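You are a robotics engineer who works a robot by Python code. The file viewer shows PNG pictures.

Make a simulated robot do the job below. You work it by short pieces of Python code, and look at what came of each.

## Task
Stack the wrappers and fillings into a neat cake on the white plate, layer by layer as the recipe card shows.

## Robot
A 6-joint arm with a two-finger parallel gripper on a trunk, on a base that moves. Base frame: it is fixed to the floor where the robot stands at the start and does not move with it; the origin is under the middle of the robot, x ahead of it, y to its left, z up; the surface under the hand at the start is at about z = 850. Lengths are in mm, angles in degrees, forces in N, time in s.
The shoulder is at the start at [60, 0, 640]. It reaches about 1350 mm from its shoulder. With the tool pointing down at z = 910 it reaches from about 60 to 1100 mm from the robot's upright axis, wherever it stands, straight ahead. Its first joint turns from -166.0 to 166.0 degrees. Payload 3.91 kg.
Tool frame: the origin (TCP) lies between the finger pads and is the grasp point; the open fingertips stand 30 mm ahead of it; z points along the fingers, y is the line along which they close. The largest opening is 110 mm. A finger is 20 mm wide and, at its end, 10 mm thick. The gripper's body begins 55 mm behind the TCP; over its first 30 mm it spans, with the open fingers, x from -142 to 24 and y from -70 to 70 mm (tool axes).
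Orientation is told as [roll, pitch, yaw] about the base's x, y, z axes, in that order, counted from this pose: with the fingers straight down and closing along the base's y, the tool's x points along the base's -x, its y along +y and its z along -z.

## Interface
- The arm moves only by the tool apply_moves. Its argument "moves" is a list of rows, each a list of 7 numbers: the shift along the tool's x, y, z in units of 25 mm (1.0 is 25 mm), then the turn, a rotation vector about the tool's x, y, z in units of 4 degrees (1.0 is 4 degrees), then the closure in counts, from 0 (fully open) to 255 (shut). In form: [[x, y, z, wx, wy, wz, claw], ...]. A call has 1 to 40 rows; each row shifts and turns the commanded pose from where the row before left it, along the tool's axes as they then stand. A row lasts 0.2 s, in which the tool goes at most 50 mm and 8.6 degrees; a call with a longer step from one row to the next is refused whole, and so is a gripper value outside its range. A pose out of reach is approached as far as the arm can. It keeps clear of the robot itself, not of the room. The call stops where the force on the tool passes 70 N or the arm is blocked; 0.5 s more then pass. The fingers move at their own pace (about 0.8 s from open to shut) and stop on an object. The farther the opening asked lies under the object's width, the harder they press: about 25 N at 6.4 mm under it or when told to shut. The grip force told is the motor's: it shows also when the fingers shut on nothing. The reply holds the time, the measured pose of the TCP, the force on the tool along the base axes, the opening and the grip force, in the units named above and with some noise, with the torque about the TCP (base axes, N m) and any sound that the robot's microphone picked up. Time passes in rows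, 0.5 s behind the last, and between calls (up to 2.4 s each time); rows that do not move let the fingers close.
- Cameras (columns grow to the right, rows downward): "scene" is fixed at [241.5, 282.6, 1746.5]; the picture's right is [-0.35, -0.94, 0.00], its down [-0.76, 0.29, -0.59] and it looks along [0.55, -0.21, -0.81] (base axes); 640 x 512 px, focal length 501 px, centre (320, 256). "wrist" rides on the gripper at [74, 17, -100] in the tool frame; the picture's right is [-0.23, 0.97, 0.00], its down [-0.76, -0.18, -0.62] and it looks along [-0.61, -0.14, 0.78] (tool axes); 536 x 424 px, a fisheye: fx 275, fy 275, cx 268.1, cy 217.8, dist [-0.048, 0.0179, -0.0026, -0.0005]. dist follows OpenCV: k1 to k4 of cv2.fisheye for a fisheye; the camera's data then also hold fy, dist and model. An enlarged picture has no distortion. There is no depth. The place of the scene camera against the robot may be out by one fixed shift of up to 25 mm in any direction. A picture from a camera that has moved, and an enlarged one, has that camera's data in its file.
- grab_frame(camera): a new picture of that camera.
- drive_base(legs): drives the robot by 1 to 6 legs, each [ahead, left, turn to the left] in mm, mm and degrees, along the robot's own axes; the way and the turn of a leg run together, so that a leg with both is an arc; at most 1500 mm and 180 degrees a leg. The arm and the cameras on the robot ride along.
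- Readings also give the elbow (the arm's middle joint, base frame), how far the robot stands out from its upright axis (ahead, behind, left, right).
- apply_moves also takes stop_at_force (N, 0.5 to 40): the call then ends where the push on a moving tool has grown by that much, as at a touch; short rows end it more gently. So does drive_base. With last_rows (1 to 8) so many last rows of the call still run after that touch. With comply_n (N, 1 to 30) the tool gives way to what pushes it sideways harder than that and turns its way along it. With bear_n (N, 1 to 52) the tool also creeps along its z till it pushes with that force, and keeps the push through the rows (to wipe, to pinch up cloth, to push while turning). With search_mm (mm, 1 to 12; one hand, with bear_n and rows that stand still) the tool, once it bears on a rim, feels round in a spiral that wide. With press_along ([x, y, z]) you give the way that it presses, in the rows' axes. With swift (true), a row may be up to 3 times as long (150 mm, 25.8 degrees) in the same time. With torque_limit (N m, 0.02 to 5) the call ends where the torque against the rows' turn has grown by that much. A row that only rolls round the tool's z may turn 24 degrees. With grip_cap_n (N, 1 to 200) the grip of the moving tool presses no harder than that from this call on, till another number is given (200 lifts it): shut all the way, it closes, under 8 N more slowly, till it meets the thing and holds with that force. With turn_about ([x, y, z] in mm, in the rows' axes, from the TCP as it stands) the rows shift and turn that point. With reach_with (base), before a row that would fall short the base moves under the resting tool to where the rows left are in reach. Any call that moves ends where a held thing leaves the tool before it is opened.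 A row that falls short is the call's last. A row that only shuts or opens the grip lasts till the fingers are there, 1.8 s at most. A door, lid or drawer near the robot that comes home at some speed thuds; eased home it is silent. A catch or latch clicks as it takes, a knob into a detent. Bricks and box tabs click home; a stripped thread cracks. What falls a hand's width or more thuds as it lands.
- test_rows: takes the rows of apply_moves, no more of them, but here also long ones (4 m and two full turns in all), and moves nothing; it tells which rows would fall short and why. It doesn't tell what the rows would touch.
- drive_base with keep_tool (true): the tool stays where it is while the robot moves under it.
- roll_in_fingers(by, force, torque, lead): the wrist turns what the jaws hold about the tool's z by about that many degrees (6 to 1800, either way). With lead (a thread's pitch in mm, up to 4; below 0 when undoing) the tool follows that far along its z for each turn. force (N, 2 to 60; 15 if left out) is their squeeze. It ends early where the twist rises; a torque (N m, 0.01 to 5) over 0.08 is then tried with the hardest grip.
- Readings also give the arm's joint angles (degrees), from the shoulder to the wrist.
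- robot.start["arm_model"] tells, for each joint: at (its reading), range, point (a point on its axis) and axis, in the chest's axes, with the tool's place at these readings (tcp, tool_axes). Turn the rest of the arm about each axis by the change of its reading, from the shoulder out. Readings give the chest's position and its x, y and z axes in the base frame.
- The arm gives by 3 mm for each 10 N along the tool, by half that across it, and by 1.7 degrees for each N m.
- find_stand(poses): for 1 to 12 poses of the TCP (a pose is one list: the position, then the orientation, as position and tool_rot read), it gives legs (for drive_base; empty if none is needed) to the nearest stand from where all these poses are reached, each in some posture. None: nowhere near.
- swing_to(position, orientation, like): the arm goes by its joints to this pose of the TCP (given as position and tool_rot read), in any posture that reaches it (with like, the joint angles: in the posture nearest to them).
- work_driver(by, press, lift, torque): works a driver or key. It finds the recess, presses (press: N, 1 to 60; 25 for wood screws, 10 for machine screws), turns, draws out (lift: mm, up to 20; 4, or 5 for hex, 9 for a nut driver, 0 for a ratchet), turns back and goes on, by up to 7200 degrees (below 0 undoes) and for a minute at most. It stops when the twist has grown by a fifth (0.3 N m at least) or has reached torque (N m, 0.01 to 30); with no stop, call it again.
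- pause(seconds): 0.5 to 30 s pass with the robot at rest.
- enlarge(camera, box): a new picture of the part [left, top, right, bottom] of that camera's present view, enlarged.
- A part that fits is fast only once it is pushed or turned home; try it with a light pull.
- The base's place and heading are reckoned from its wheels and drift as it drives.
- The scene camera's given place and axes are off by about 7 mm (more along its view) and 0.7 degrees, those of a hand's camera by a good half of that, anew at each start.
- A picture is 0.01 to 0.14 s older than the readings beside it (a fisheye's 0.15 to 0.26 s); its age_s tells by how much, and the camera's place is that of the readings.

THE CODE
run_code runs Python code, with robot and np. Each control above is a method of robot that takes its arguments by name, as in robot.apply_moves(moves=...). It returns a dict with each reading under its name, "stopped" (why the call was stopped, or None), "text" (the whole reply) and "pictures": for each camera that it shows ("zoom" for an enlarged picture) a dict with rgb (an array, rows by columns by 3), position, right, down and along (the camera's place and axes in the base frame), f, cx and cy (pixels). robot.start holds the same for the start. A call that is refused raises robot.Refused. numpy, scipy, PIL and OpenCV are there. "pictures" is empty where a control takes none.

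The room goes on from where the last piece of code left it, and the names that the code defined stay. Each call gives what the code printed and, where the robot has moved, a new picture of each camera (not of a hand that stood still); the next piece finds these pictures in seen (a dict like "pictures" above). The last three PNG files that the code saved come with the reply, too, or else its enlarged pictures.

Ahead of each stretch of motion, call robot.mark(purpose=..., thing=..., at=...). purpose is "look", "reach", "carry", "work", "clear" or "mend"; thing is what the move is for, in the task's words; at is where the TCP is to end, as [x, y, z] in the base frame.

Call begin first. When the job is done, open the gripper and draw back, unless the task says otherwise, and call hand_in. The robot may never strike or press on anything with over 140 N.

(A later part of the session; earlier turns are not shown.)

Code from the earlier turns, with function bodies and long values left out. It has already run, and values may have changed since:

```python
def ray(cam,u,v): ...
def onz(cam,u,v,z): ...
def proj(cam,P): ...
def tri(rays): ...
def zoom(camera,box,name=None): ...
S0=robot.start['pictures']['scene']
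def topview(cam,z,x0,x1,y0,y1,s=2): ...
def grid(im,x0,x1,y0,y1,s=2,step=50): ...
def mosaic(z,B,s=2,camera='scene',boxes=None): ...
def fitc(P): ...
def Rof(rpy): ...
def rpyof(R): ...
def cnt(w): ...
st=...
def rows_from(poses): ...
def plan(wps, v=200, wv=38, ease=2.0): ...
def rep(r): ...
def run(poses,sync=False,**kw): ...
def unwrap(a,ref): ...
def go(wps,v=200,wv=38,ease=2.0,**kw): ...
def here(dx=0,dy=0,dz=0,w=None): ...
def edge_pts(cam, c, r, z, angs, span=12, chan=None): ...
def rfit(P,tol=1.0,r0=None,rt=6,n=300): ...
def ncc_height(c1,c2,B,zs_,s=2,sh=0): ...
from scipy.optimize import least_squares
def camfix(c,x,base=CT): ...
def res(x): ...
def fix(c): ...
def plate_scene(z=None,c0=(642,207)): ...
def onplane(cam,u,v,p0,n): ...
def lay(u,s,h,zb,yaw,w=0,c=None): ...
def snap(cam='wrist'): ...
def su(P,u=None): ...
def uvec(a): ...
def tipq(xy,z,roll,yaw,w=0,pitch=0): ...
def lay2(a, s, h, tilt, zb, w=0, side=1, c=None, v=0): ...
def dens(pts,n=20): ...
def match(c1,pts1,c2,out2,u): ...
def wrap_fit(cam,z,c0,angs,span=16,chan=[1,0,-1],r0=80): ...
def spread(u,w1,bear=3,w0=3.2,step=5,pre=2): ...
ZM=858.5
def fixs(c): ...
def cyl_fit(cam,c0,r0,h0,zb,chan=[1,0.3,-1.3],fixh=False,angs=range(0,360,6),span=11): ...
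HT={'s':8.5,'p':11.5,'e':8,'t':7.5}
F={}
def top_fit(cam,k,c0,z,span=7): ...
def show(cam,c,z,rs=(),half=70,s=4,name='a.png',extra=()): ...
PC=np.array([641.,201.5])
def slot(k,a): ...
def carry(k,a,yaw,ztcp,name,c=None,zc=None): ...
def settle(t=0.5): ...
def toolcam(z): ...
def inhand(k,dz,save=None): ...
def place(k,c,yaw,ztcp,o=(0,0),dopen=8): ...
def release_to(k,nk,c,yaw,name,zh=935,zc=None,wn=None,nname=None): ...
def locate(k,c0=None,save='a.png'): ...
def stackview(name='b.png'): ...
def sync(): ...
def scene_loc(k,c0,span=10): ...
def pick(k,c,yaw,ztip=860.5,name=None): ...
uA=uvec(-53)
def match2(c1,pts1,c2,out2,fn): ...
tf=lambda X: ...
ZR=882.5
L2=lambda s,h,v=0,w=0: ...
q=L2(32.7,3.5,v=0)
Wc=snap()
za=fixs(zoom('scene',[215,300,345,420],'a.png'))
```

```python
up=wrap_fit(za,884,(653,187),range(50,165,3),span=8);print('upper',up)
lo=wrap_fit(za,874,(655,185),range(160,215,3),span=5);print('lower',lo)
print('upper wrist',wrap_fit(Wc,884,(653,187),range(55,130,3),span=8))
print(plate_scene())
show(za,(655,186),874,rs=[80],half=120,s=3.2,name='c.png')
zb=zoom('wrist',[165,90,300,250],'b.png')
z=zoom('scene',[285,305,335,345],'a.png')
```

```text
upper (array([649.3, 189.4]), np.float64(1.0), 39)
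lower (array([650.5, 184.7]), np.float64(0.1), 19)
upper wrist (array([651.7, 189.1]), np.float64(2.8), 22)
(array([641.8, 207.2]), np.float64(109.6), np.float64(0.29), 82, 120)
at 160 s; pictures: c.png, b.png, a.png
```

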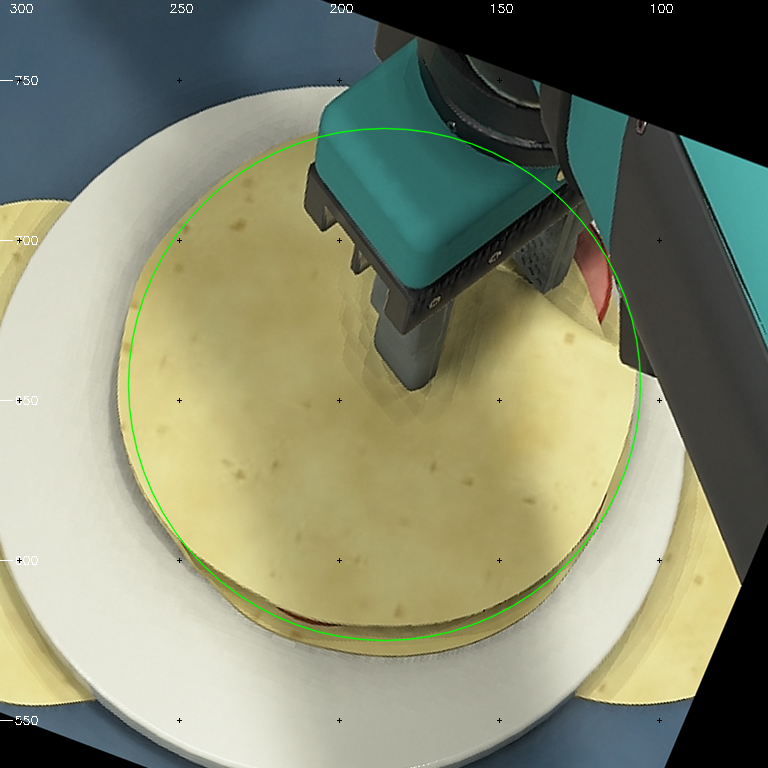

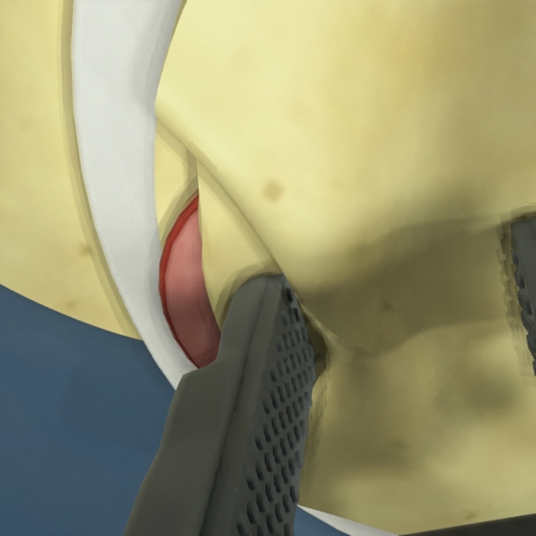

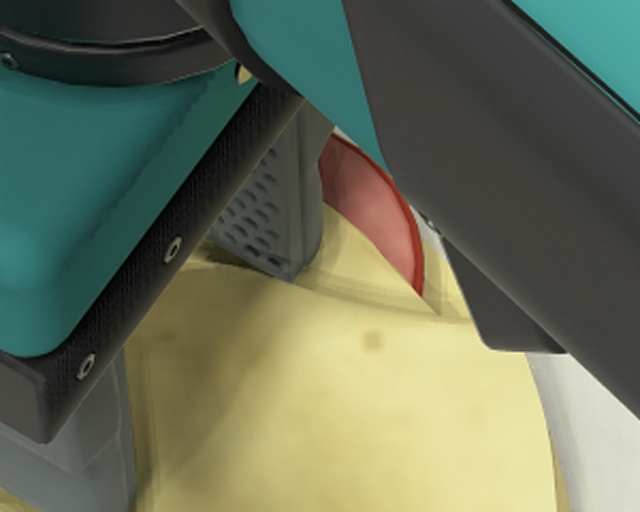

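```python
st['rpy']=np.array([0,0,36.8]);st['w']=40
d=np.array([-9.3,16.0])
robot.mark(purpose='mend',thing='cake on the white plate',at=[*map(float,st['p'][:2]+d),914.])
r=run([here(dx=d[0]*t,dy=d[1]*t) for t in (0.08,0.25,0.45,0.65,0.85,0.96,1,1)],bear_n=6,sync=True)
za=fixs(zoom('scene',[215,300,345,420],'a.png'))
up=wrap_fit(za,884,(640,205),range(50,165,3),span=8);print('upper',up)
lo=wrap_fit(za,874,(641,201),range(160,215,3),span=5);print('lower',lo)
print(r['wrist_torque'])
zb=zoom('wrist',[130,10,450,260],'b.png')
```

```text
t 161.6 pos [662.9, 176.5, 914.0] rot [-0.4, 0.0, 36.8] F [0.8, -1.5, 6.4] w 41.0 gf 1.0 stop None
   > joints allow a turn about the tool's z of: [190.0, -150.0]
upper (array([642.7, 202.4]), np.float64(1.0), 39)
lower (array([642.5, 196.8]), np.float64(0.2), 19)
[-0.21, -0.12, -0.03]
at 162 s; pictures: scene, wrist, a.png, b.png
```

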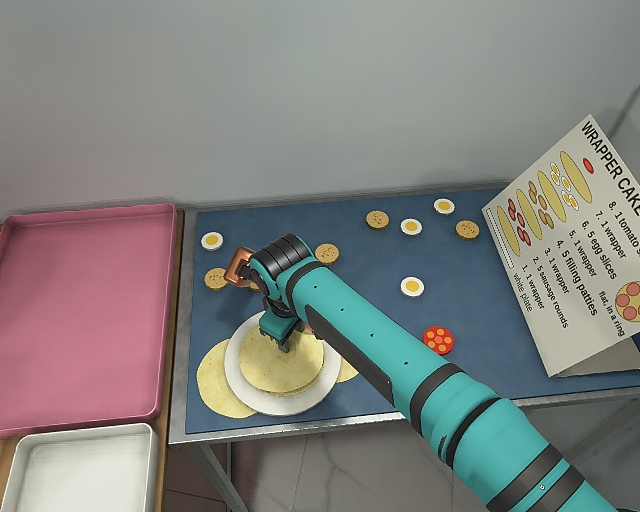

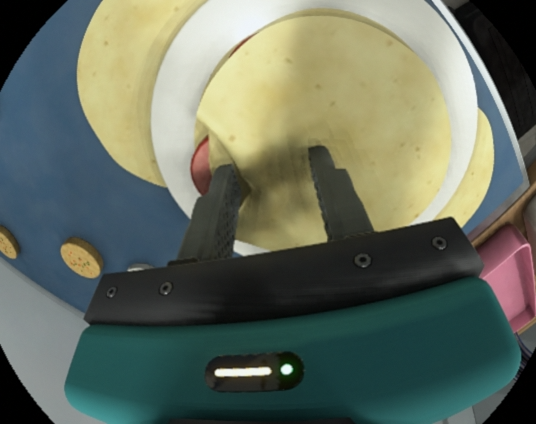

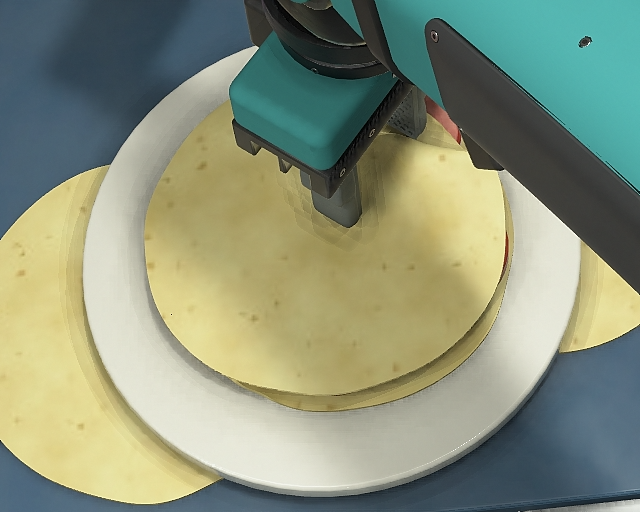

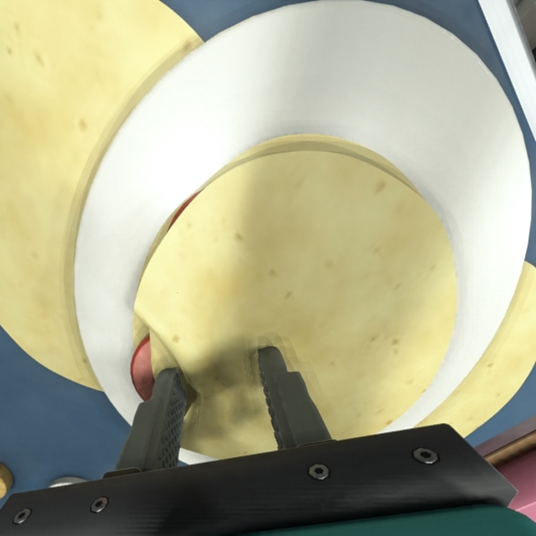

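```python
st['rpy']=np.array([-0.4,0,36.8]);st['w']=40;st['p'][2]-=1.8
p=st['p'].copy();print(su(p,uA))
so=su(p,uA)[0]+20.5   # outer finger's inner face
wn=88;sc=so-wn/2
robot.mark(purpose='mend',thing='second wrapper',at=[*map(float,PC+sc*uA),928.])
r=go([[*p[:2],p[2]+9,0,0,37,41],[*(PC+sc*uA),928,0,0,37,wn]],v=[30,45])
settle()
za=fixs(zoom('scene',[255,300,345,380],'a.png'))
zb=zoom('wrist',[120,50,320,260],'b.png')
Wc=snap();show(Wc,PC,884,rs=[80],half=120,s=3.2,name='c.png')
```

```text
[33.1  2.4 43.2]
t 163.2 pos [645.3, 193.7, 926.4] rot [0.2, 0.1, 37.3] F [-0.2, 0.5, 0.0] w 88.4 gf 0.0 stop None
   > joints allow a turn about the tool's z of: [190.0, -150.0]
at 164 s; pictures: scene, wrist, a.png, b.png, c.png
```

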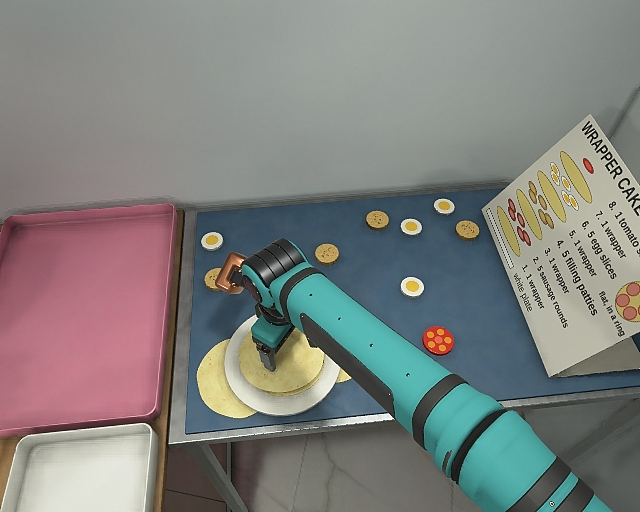

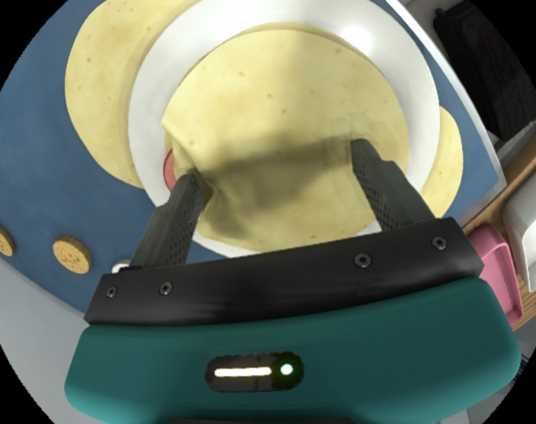

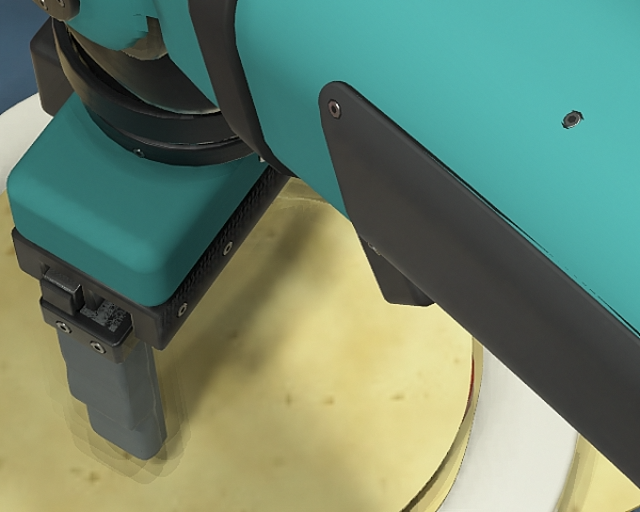

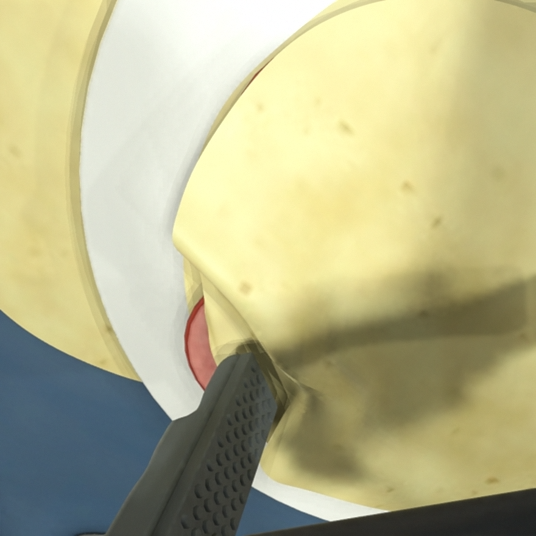

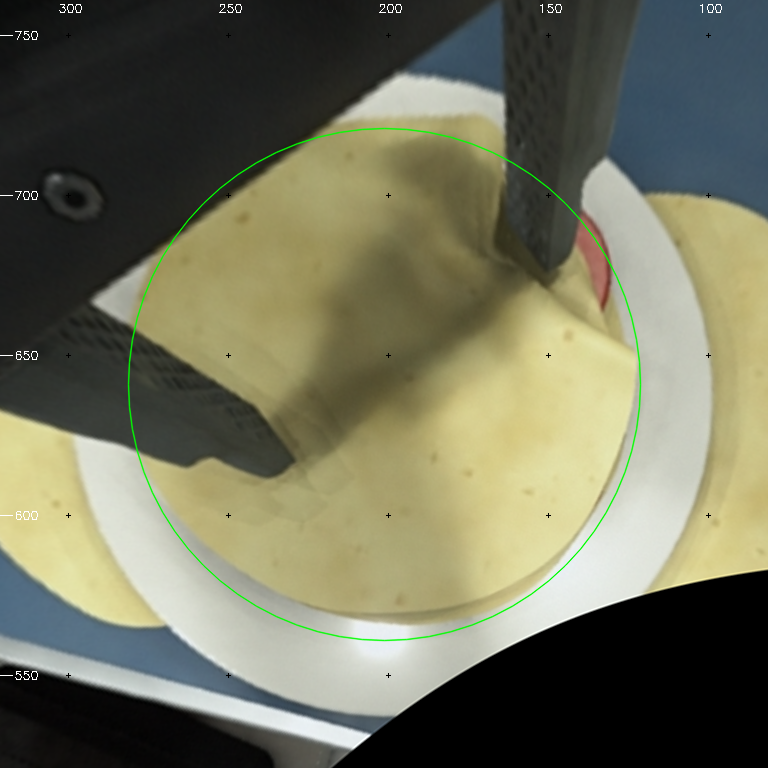

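```python
sync()
sc=su(st['p'],uA)[0];print(sc)
sc=55.5-44
v0=2.0;vA=uvec(37)
base=PC+sc*uA+v0*vA
robot.mark(purpose='work',thing='second wrapper',at=[*map(float,base+5*uA),914.])
r=go([[*base,917,-0.4,0,37,88]],v=30)
r=run([here()]*4,bear_n=6,sync=True);print(r['wrist_torque'])
zb=zoom('wrist',[120,50,320,260],'b.png')
```

```text
9.0
t 165.0 pos [650.7, 192.0, 917.5] rot [0.3, 0.1, 37.3] F [0.2, 0.1, -0.4] w 88.4 gf 0.0 stop None
   > joints allow a turn about the tool's z of: [190.0, -150.0]
t 165.9 pos [649.8, 193.4, 914.7] rot [0.1, 0.0, 37.3] F [1.7, -0.2, 5.9] w 88.1 gf 0.0 stop None
   > mean force: [-0.07, -0.1, 2.15]
   > joints allow a turn about the tool's z of: [190.0, -150.0]
[-0.03, -0.04, 0.0]
at 166 s; pictures: scene, wrist, b.png
```

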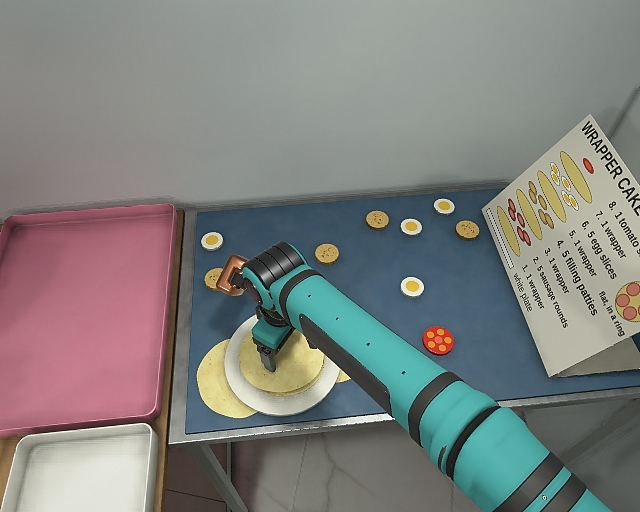

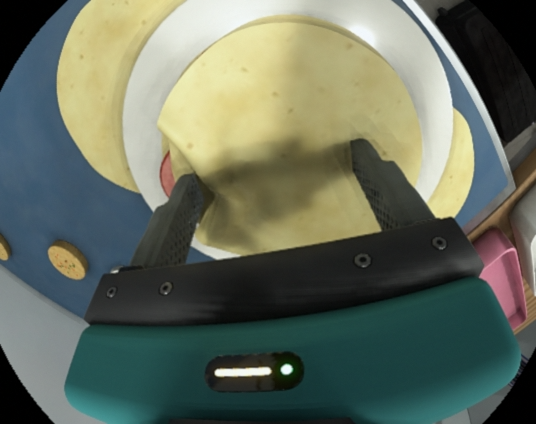

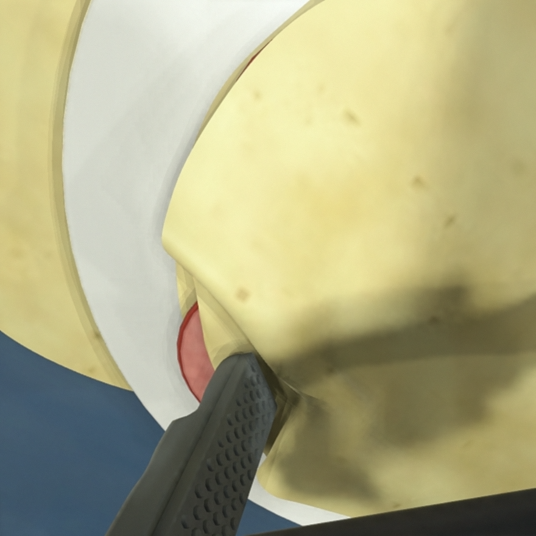

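```python
p=st['p'].copy();st['rpy']=np.array([0,0,37.]);st['w']=88
f=lambda t,roll:[p[0]+uA[0]*5*t,p[1]+uA[1]*5*t,p[2],roll,0,37,88+10*t]
r=run([f(0,-0.4),f(0,-0.8),f(0.33,-0.8),f(0.66,-0.8),f(1,-0.8)],bear_n=6,sync=True);print(r['wrist_torque'])
zb=zoom('wrist',[100,50,300,260],'b.png')
Wc=snap();show(Wc,PC,882,rs=[80],half=120,s=3.2,name='c.png')
za=fixs(zoom('scene',[215,300,345,420],'a.png'))
up=wrap_fit(za,884,(640,205),range(50,165,3),span=8);print('upper',up)
lo=wrap_fit(za,874,(641,201),range(160,215,3),span=5);print('lower',lo)
```

```text
t 167.8 pos [653.5, 189.5, 915.0] rot [-0.2, -0.4, 37.3] F [-1.7, -0.2, 7.3] w 97.8 gf 0.1 stop None
   > joints allow a turn about the tool's z of: [190.0, -150.0]
[0.19, 0.18, 0.03]
upper (array([643.5, 202.7]), np.float64(1.2), 39)
lower (array([642.7, 196.9]), np.float64(0.2), 19)
at 168 s; pictures: scene, wrist, b.png, c.png, a.png
```

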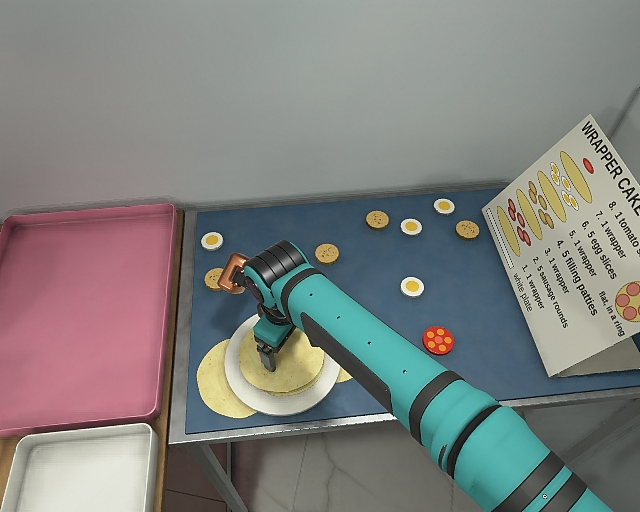

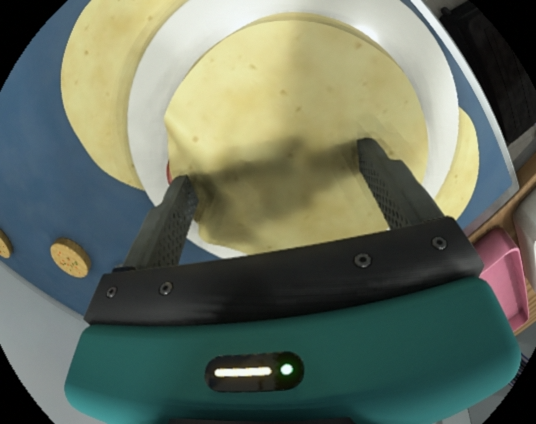

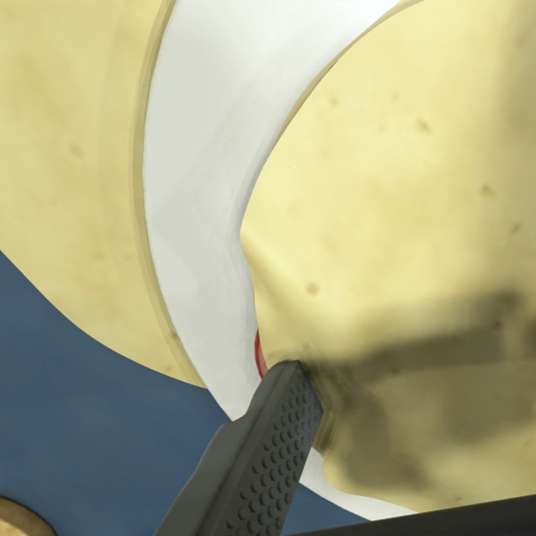

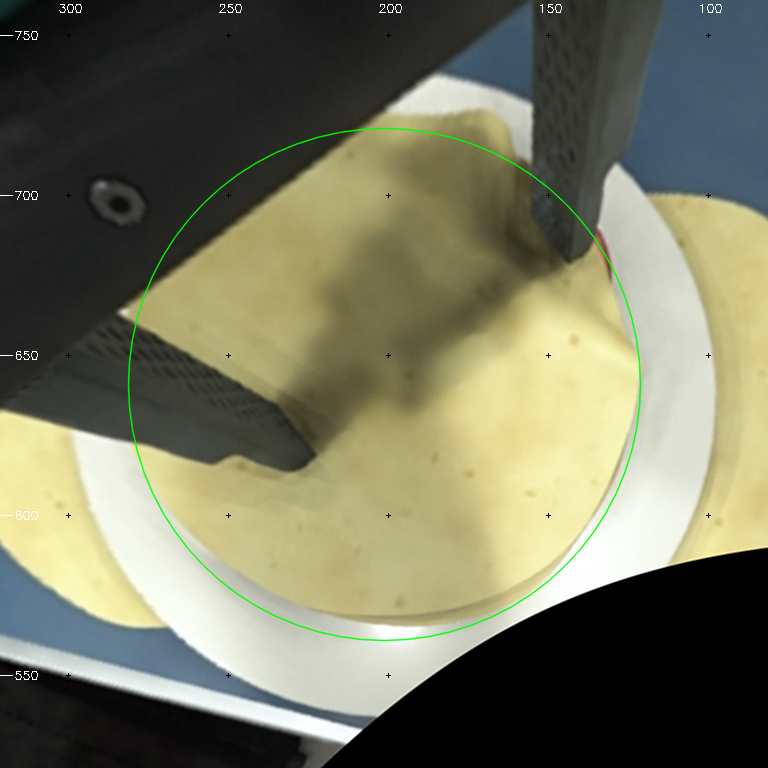

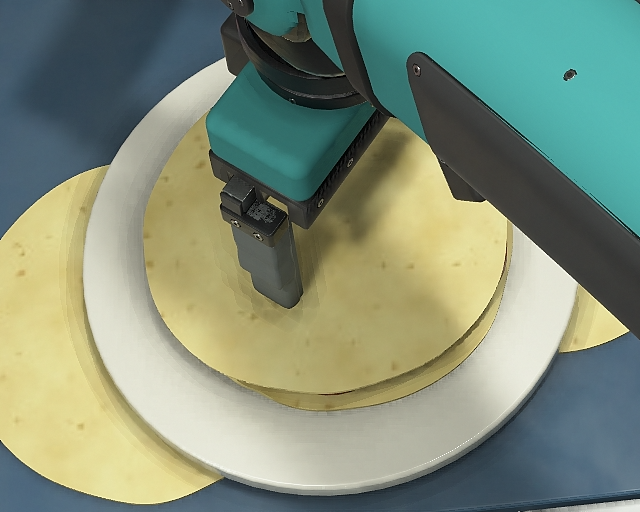

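```python
def leave_to(c,yaw,wn,name,nname,zh=925,lift=16,zc=None,dz_cmd=-1.8):
    st['p'][2]+=dz_cmd
    p=st['p'].copy();y0=st['rpy'][2];w0=st['w']
    robot.mark(purpose='clear',thing=name,at=[float(p[0]),float(p[1]),float(p[2]+lift)])
    zc=zc or p[2]+34;c=np.array(c,float);dd=c-p[:2];L=np.linalg.norm(dd);e=dd/L
    wps=[[*p[:2],p[2]+lift,0,0,y0,w0],[*(p[:2]+e*min(45,L*0.3)),zc,0,0,y0+(yaw-y0)*min(0.3,45/L),w0+(wn-w0)*0.3],[*(c-e*min(30,L*0.2)),max(zh+8,zc-8),0,0,y0+(yaw-y0)*0.92,wn],[*c,zh,0,0,yaw,wn]]
    robot.mark(purpose='reach',thing=nname,at=[*map(float,c),float(zh)])
    return go(wps,v=[70,170,220,120])
st['rpy']=np.array([-0.6,0,37.]);st['w']=98
r=leave_to(F['pB'],80,68,'second wrapper','filling patty')
c=locate('pB');rep(st['last'])
zp=stackview()
print(wrap_fit(zp,884,PC,range(0,360,3),span=8))
# the card's lean
S=fixs(S0);b0=onz(S,483,209,ZM);b1=onz(S,550,377,ZM);e=(b0-b1)/np.linalg.norm(b0-b1)
top=onplane(S,591,115,b0,e);print(b0,b1,top)
```

```text
t 170.4 pos [832.2, 195.8, 923.9] rot [0.1, 0.2, 80.1] F [-0.6, 0.7, -0.5] w 68.2 gf 0.1 stop None
   > joints allow a turn about the tool's z of: [230.0, -100.0]
pB at (array([833. , 195.1]), np.float64(25.9), np.float64(0.13), 65, 72) scene [832.2 195.5]
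t 170.9 pos [832.2, 195.9, 923.8] rot [0.1, 0.2, 80.1] F [0.5, 0.4, 0.1] w 68.2 gf 0.0 stop None
   > mean force: [-0.37, 0.32, 0.21]
(array([642.6, 202.2]), np.float64(1.9), 120)
[ 838.77 -359.56  858.5 ] [ 432.18 -255.66  858.5 ] [ 802.3  -502.25 1118.36]
at 171 s; pictures: scene, wrist, a.png, b.png
```

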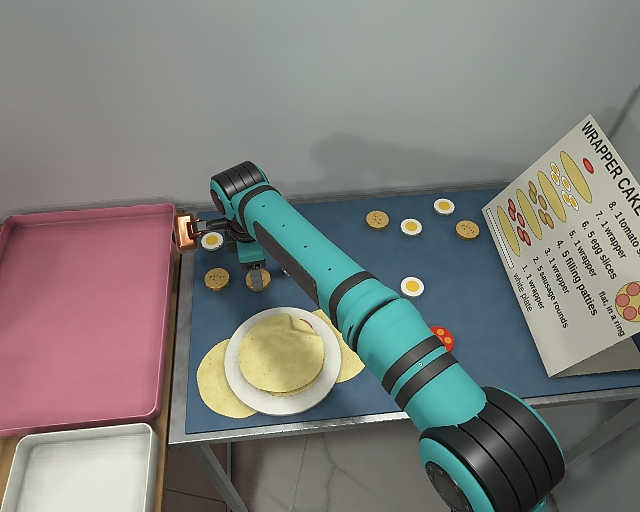

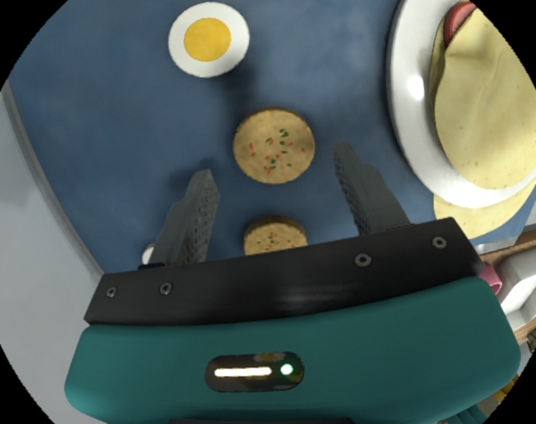

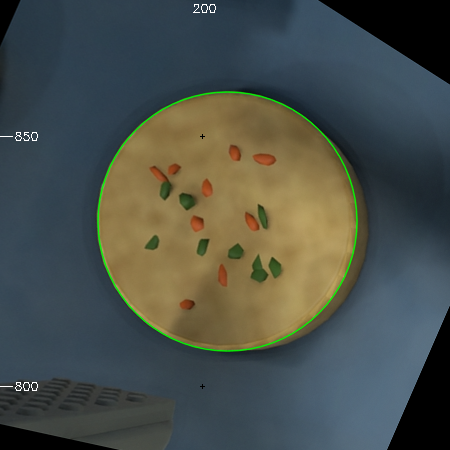

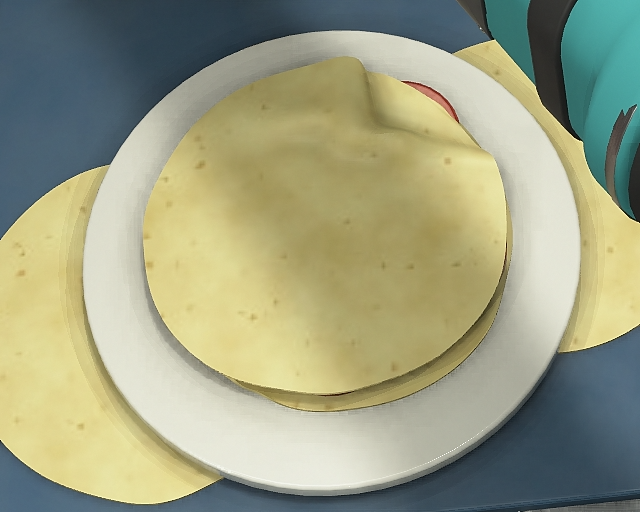

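```python
ZL=884.5
def pick_carry(k,c,yaw,a,pyaw,name,zl,zc,ztip=861.2,cs=None):
    r=pick(k,c,yaw,ztip=ztip,name=name)
    zt=r['position'][2]-30;top=ZM+HT[k[0]]-zt
    ztcp=zl+(zt-ZM)+30
    r=carry(k,a,pyaw,ztcp+4,name,zc=zc,c=cs)
    assert r['grasp_force']>3.5,'lost'
    r=settle();o=inhand(k,top)
    return o,ztcp
o,ztcp=pick_carry('pB',c,80,-53,37,'filling patty',ZL,955)
r=place('pB',slot('p',-53),37,ztcp-0.8,o)
r=settle()
print(r['mean force'] if 'mean force' in r else r['text'])
zb=zoom('wrist',[150,50,400,260],'b.png')
```

```text
t 173.0 pos [832.2, 193.8, 892.3] rot [0.1, 0.3, 80.0] F [0.8, 0.0, 1.0] w 50.4 gf 8.9 stop None
   > mean force: [0.01, 0.11, 0.46]
   > joints allow a turn about the tool's z of: [230.0, -100.0]
t 175.6 pos [671.4, 159.9, 934.4] rot [-0.1, -0.2, 37.3] F [0.4, 0.1, 0.0] w 50.4 gf 9.4 stop None
   > joints allow a turn about the tool's z of: [190.0, -150.0]
in hand (ahead,left) [-0.4  0.3] (np.float64(25.7), np.float64(0.24), 25, 72)
t 177.1 pos [670.3, 163.8, 917.9] rot [-0.1, -0.2, 37.3] F [0.8, 0.5, 2.8] w 50.4 gf 9.3 stop None
   > joints allow a turn about the tool's z of: [190.0, -150.0]
[1.09, 0.33, 2.71]
at 178 s; pictures: scene, wrist, b.png
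```

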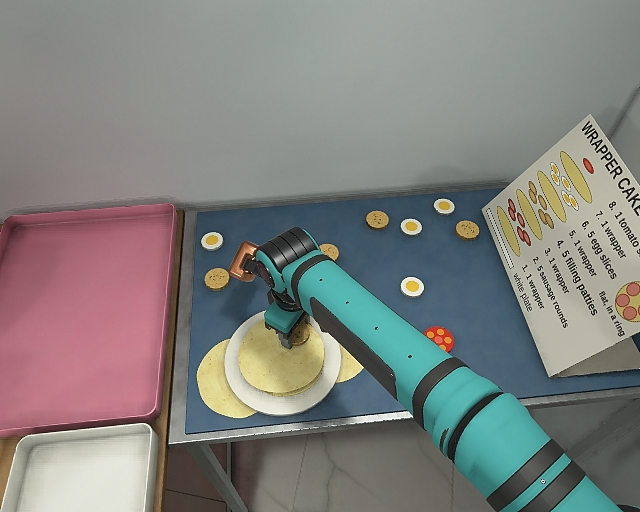

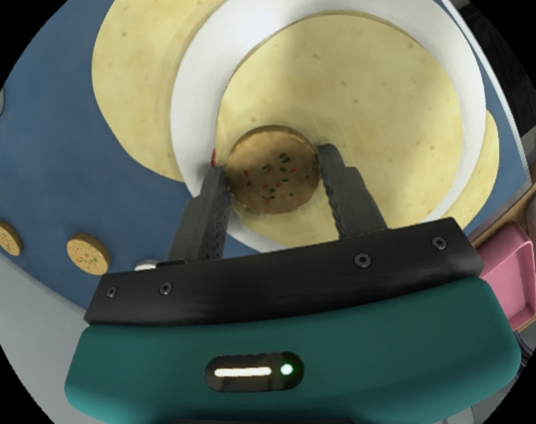

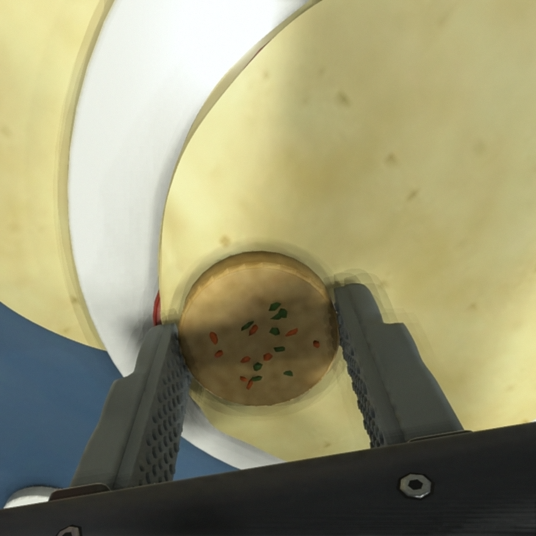

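```python
st['p'][2]+=0
r=release_to('pB','pD',[891,-108.3],76,'filling patty',zh=927,wn=67)
c=locate('pD');rep(st['last'])
zp=stackview()
Wc=snap()
for k in ('eD','eE','pE','eC'):
    try: print(k,F[k],top_fit(Wc,k,F[k],ZM+HT[k[0]]))
    except Exception as e: print(k,e)
```

```text
t 181.7 pos [890.1, -106.3, 926.5] rot [0.1, 0.0, 75.9] F [-0.5, 0.0, -0.7] w 66.7 gf 0.1 stop None
   > joints allow a turn about the tool's z of: [250.0, -80.0]
pD at (array([ 891.9, -108.5]), np.float64(25.9), np.float64(0.13), 52, 72) scene [ 889.5 -108. ]
t 182.2 pos [890.1, -106.4, 926.5] rot [0.1, 0.0, 75.9] F [-0.4, -0.3, 0.2] w 66.7 gf 0.1 stop None
   > mean force: [-0.03, 0.02, -0.36]
eD [ 844.74 -172.34] (array([ 845.9, -172. ]), np.float64(23.8), np.float64(0.1), 47, 47)
eE too many indices for array: array is 1-dimensional, but 2 were indexed
pE too many indices for array: array is 1-dimensional, but 2 were indexed
eC [ 699.05 -101.58] (array([698.5, -98.3]), np.float64(24.1), np.float64(0.22), 70, 72)
at 182 s; pictures: scene, wrist, a.png, b.png
```

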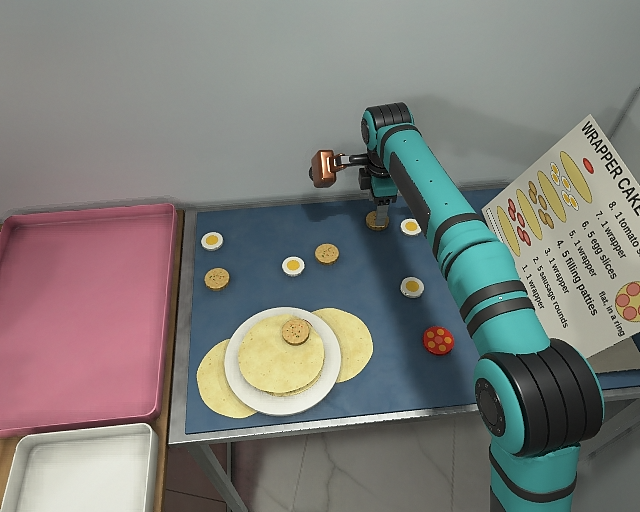

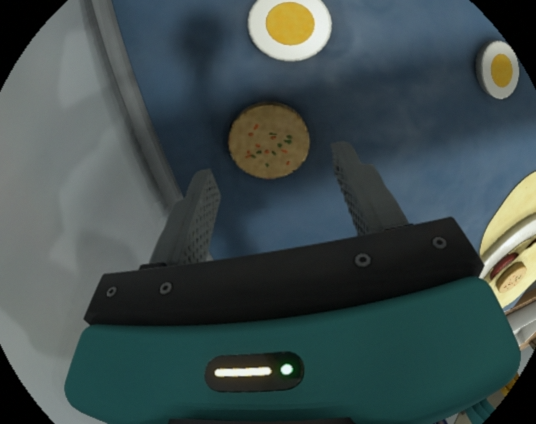

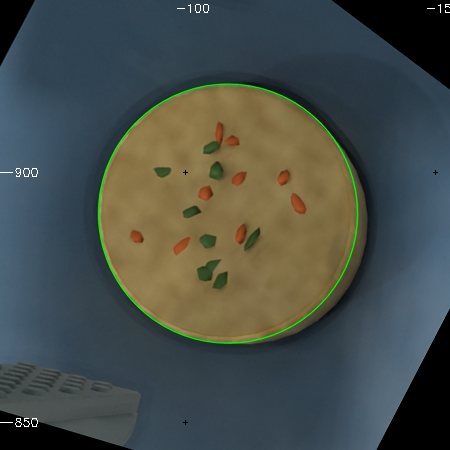

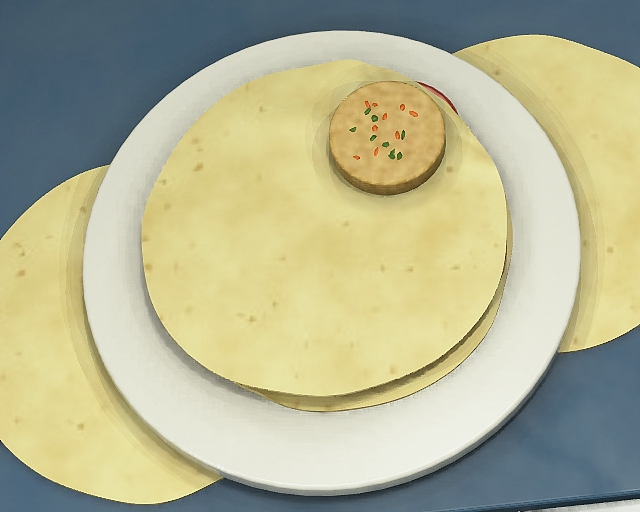

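```python
F['eD']=np.array([846.,-172.]);F['eC']=np.array([698.4,-98.7])
print(plate_scene())
o,ztcp=pick_carry('pD',c,76,163,73,'filling patty',ZL,958)
r=place('pD',slot('p',163),73,ztcp-0.3,o)
r=release_to('pD','pC',F['pC'],95,'filling patty',zh=927,wn=67)
c=locate('pC');rep(st['last'])
zp=stackview()
```

```text
(array([641.8, 207.3]), np.float64(109.6), np.float64(0.28), 120, 120)
t 184.4 pos [893.2, -108.6, 891.5] rot [-0.3, -0.1, 75.9] F [0.1, 0.2, 0.7] w 50.7 gf 9.1 stop None
   > mean force: [0.12, -0.04, 0.16]
   > joints allow a turn about the tool's z of: [250.0, -80.0]
t 188.4 pos [594.4, 216.7, 933.0] rot [-0.2, 0.0, 73.4] F [-1.1, 0.1, -1.2] w 50.7 gf 9.4 stop None
   > joints allow a turn about the tool's z of: [220.0, -120.0]
in hand (ahead,left) [-2.7  1. ] (np.float64(25.7), np.float64(0.22), 28, 72)
t 190.2 pos [595.3, 217.1, 918.9] rot [-0.2, 0.2, 73.0] F [1.3, -0.6, 1.9] w 50.7 gf 9.0 stop None
   > joints allow a turn about the tool's z of: [220.0, -120.0]
t 194.7 pos [841.5, 34.3, 926.1] rot [0.1, 0.0, 94.7] F [0.6, -0.2, 0.7] w 66.9 gf 0.1 stop None
   > joints allow a turn about the tool's z of: [260.0, -80.0]
pC at (array([841.6,  35.3]), np.float64(25.9), np.float64(0.14), 63, 72) scene [842.5  34.6]
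t 195.2 pos [841.5, 34.3, 926.1] rot [0.1, 0.0, 94.7] F [0.3, 0.3, -0.6] w 66.9 gf 0.1 stop None
   > mean force: [0.02, 0.33, 0.01]
at 195 s; pictures: scene, wrist, a.png, b.png
```

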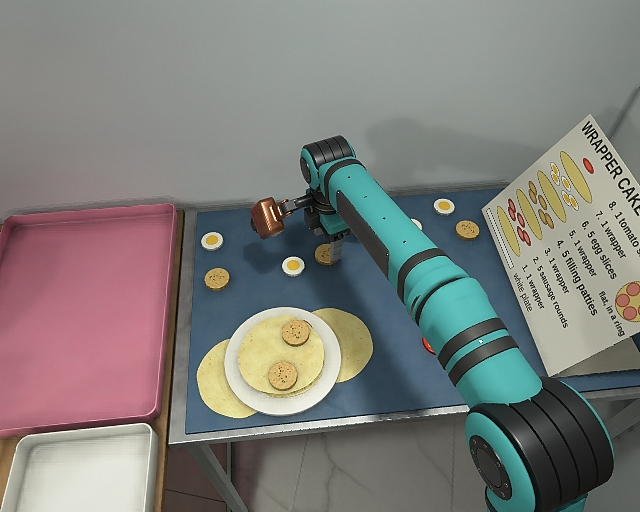

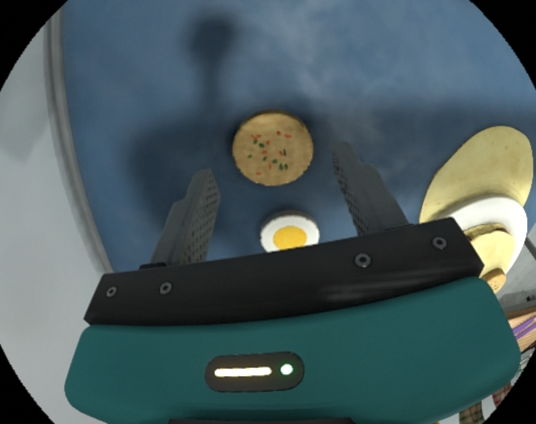

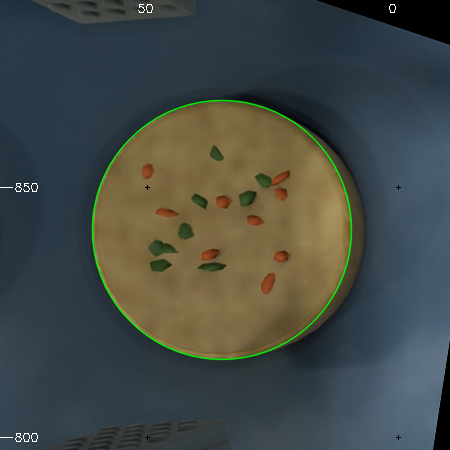

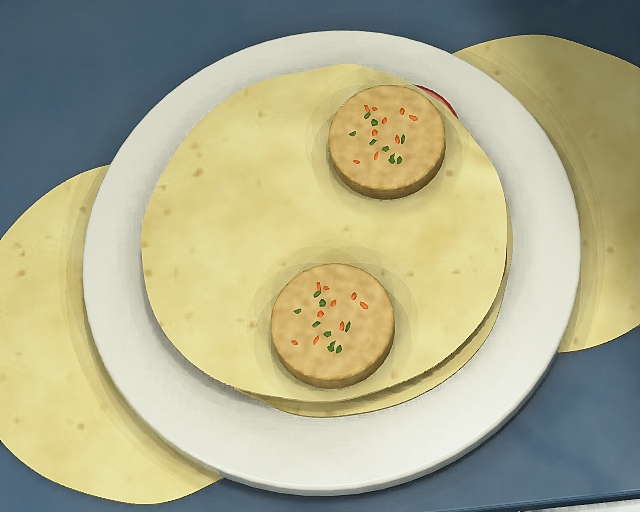

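```python
o,ztcp=pick_carry('pC',c,95,19,109,'filling patty',ZL,958)
r=place('pC',slot('p',19),109,ztcp+0.5,o)
r=release_to('pC','pE',F['pE']+[0.5,1],52,'filling patty',zh=930,wn=67)
c=locate('pE');rep(st['last'])
zp=stackview()
Wc=snap()
for k in ('eD','eE'):
    try: print(k,F[k],top_fit(Wc,k,F[k],ZM+HT[k[0]]))
    except Exception as e: print(k,e)
```

```text
t 197.7 pos [842.8, 33.0, 892.0] rot [0.1, 0.0, 94.7] F [-0.7, -0.4, 0.0] w 51.0 gf 9.8 stop None
   > mean force: [0.04, -0.19, -0.21]
   > joints allow a turn about the tool's z of: [260.0, -80.0]
t 200.9 pos [689.9, 217.2, 936.6] rot [0.0, -0.2, 108.8] F [0.1, -0.3, -0.1] w 51.0 gf 9.0 stop None
   > joints allow a turn about the tool's z of: [260.0, -80.0]
in hand (ahead,left) [0.9 0.2] (np.float64(25.6), np.float64(0.22), 43, 72)
t 202.5 pos [686.2, 216.2, 918.1] rot [0.1, -0.2, 108.8] F [0.4, 0.3, -0.4] w 51.0 gf 9.3 stop None
   > joints allow a turn about the tool's z of: [260.0, -80.0]
t 207.5 pos [788.3, -287.5, 928.6] rot [0.5, -0.3, 52.0] F [0.3, 0.0, -0.1] w 67.0 gf 0.0 stop None
   > joints allow a turn about the tool's z of: [240.0, -100.0]
pE at (array([ 790.1, -287.2]), np.float64(25.9), np.float64(0.19), 52, 72) scene [ 790.9 -286.4]
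t 208.0 pos [788.3, -287.6, 928.7] rot [0.5, -0.3, 52.0] F [-0.3, -0.1, 0.7] w 67.0 gf 0.1 stop None
   > mean force: [0.1, -0.02, -0.31]
eD [ 846. -172.] (array([ 844.9, -175.3]), np.float64(24.9), np.float64(0.25), 19, 72)
eE [ 873.48 -273.23] (array([ 873.4, -275.3]), np.float64(23.8), np.float64(0.22), 37, 72)
at 208 s; pictures: scene, wrist, a.png, b.png
```

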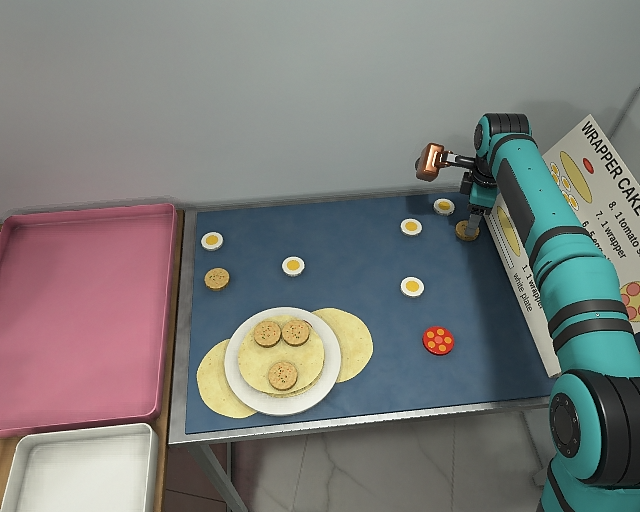

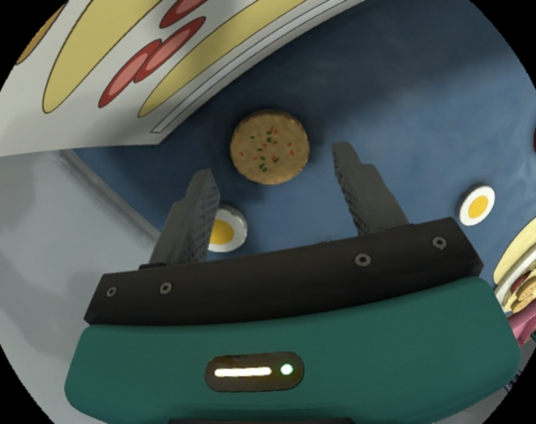

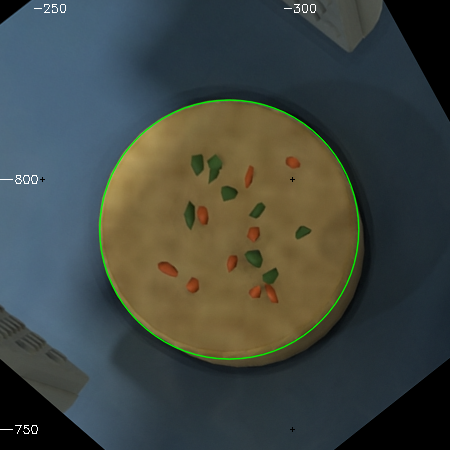

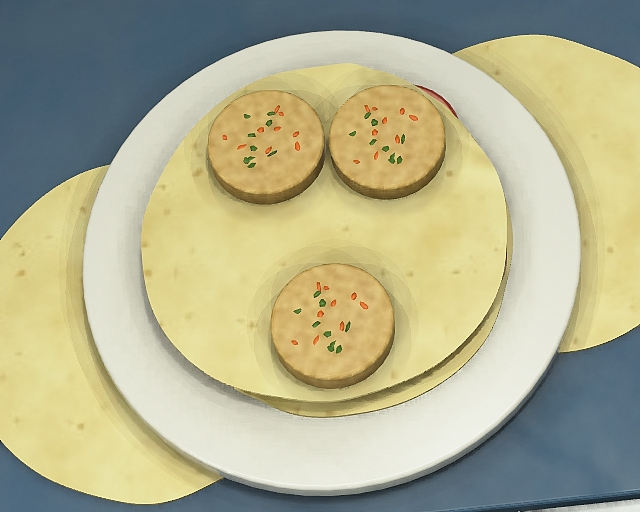

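```python
F['eE']=np.array([874.,-274.5])
o,ztcp=pick_carry('pE',c,52,91,1,'filling patty',ZL,958)
r=place('pE',slot('p',91),1,ztcp+0.5,o)
r=release_to('pE','pA',F['pA'],-15,'filling patty',zh=927,wn=67)
c=locate('pA');rep(st['last'])
zp=stackview()
print([ (top_fit(zp,'p',slot('p',a),896)[0]).tolist() for a in (-53,19,91,163)])
```

```text
t 210.1 pos [789.0, -287.5, 893.0] rot [-0.4, 0.0, 52.0] F [-0.3, -0.7, 2.0] w 50.8 gf 7.2 stop None
   > mean force: [-0.09, -0.18, 0.55]
   > joints allow a turn about the tool's z of: [240.0, -100.0]
t 214.9 pos [643.8, 251.4, 930.0] rot [-0.6, -0.2, 0.7] F [0.7, -0.1, 0.1] w 50.8 gf 7.2 stop None
   > joints allow a turn about the tool's z of: [150.0, -190.0]
in hand (ahead,left) [0.1 0.8] (np.float64(26.3), np.float64(0.18), 36, 72)
t 216.3 pos [639.5, 248.3, 921.0] rot [0.0, 0.1, 0.7] F [-0.9, 0.1, 0.2] w 50.8 gf 7.8 stop None
   > joints allow a turn about the tool's z of: [150.0, -190.0]
t 219.1 pos [862.1, 275.6, 926.5] rot [-0.1, 0.0, -15.0] F [0.2, 0.1, 0.0] w 66.2 gf 0.1 stop None
   > joints allow a turn about the tool's z of: [130.0, -200.0]
pA at (array([864.2, 275.6]), np.float64(25.7), np.float64(0.12), 50, 72) scene [863.5 276. ]
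t 219.6 pos [862.0, 275.7, 926.6] rot [-0.1, 0.0, -15.0] F [0.3, 0.3, 1.0] w 66.2 gf 0.0 stop None
   > mean force: [0.01, 0.03, 0.34]
[[670.1, 165.1], [686.7, 216.1], [640.2, 249.3], [596.4, 214.8]]
at 220 s; pictures: scene, wrist, a.png, b.png
```

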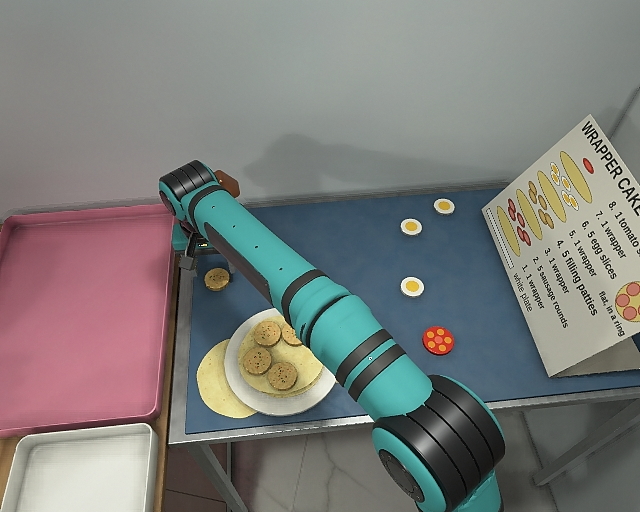

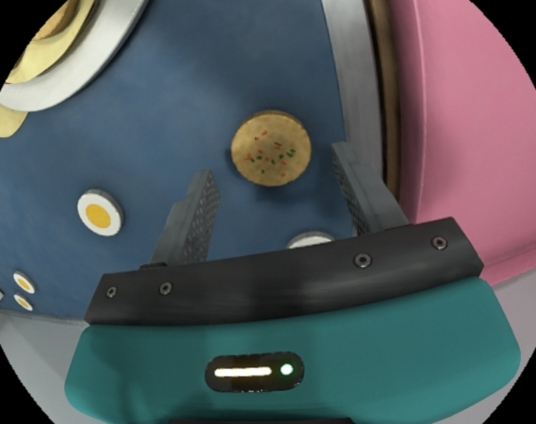

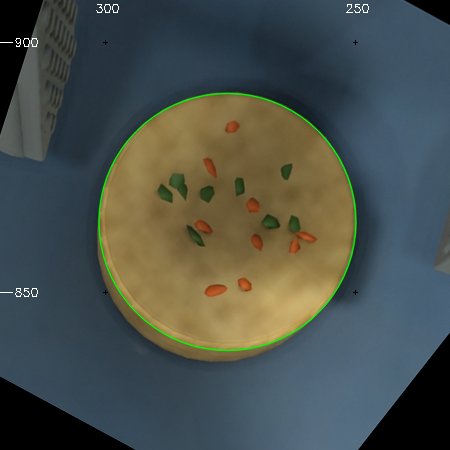

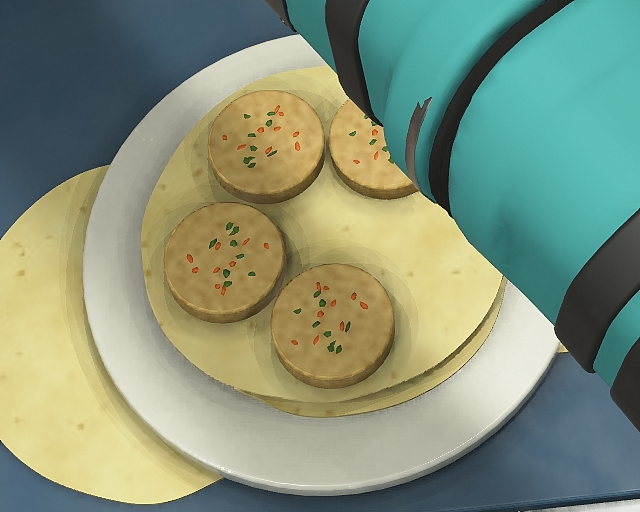

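```python
o,ztcp=pick_carry('pA',c,-15,235,-35,'filling patty',ZL,960)
r=place('pA',slot('p',235)+[0.5,0.3],-35,ztcp+0.4,o)
pts=[onz(S,*q,861)[:2] for q in [(315,311),(335,308),(360,320),(373,345),(362,373),(338,383)]]
s=least_squares(lambda c:np.linalg.norm(np.array(pts)-c,axis=1)-80,[630,100]);print(s.x,s.fun)
W3c=s.x
Wc=snap();show(Wc,W3c,861,rs=[80],half=120,s=3.2,name='c.png')
```

```text
t 221.7 pos [863.6, 275.9, 891.5] rot [-0.2, 0.0, -15.0] F [0.7, -0.2, 0.7] w 50.5 gf 7.3 stop None
   > mean force: [-0.27, -0.1, 0.39]
   > joints allow a turn about the tool's z of: [130.0, -200.0]
t 224.5 pos [614.0, 160.9, 934.2] rot [0.1, -0.1, -34.7] F [-0.3, 0.3, 0.3] w 50.5 gf 6.9 stop None
   > joints allow a turn about the tool's z of: [120.0, -220.0]
in hand (ahead,left) [0.1 0. ] (np.float64(25.5), np.float64(0.24), 28, 72)
t 226.1 pos [615.3, 162.0, 917.6] rot [0.1, -0.1, -34.7] F [0.6, 0.4, 0.2] w 50.5 gf 7.4 stop None
   > joints allow a turn about the tool's z of: [120.0, -220.0]
[637.9  103.11] [ 0.85  1.21 -1.63  0.33  1.66 -0.34]
at 226 s; pictures: scene, wrist, c.png
```

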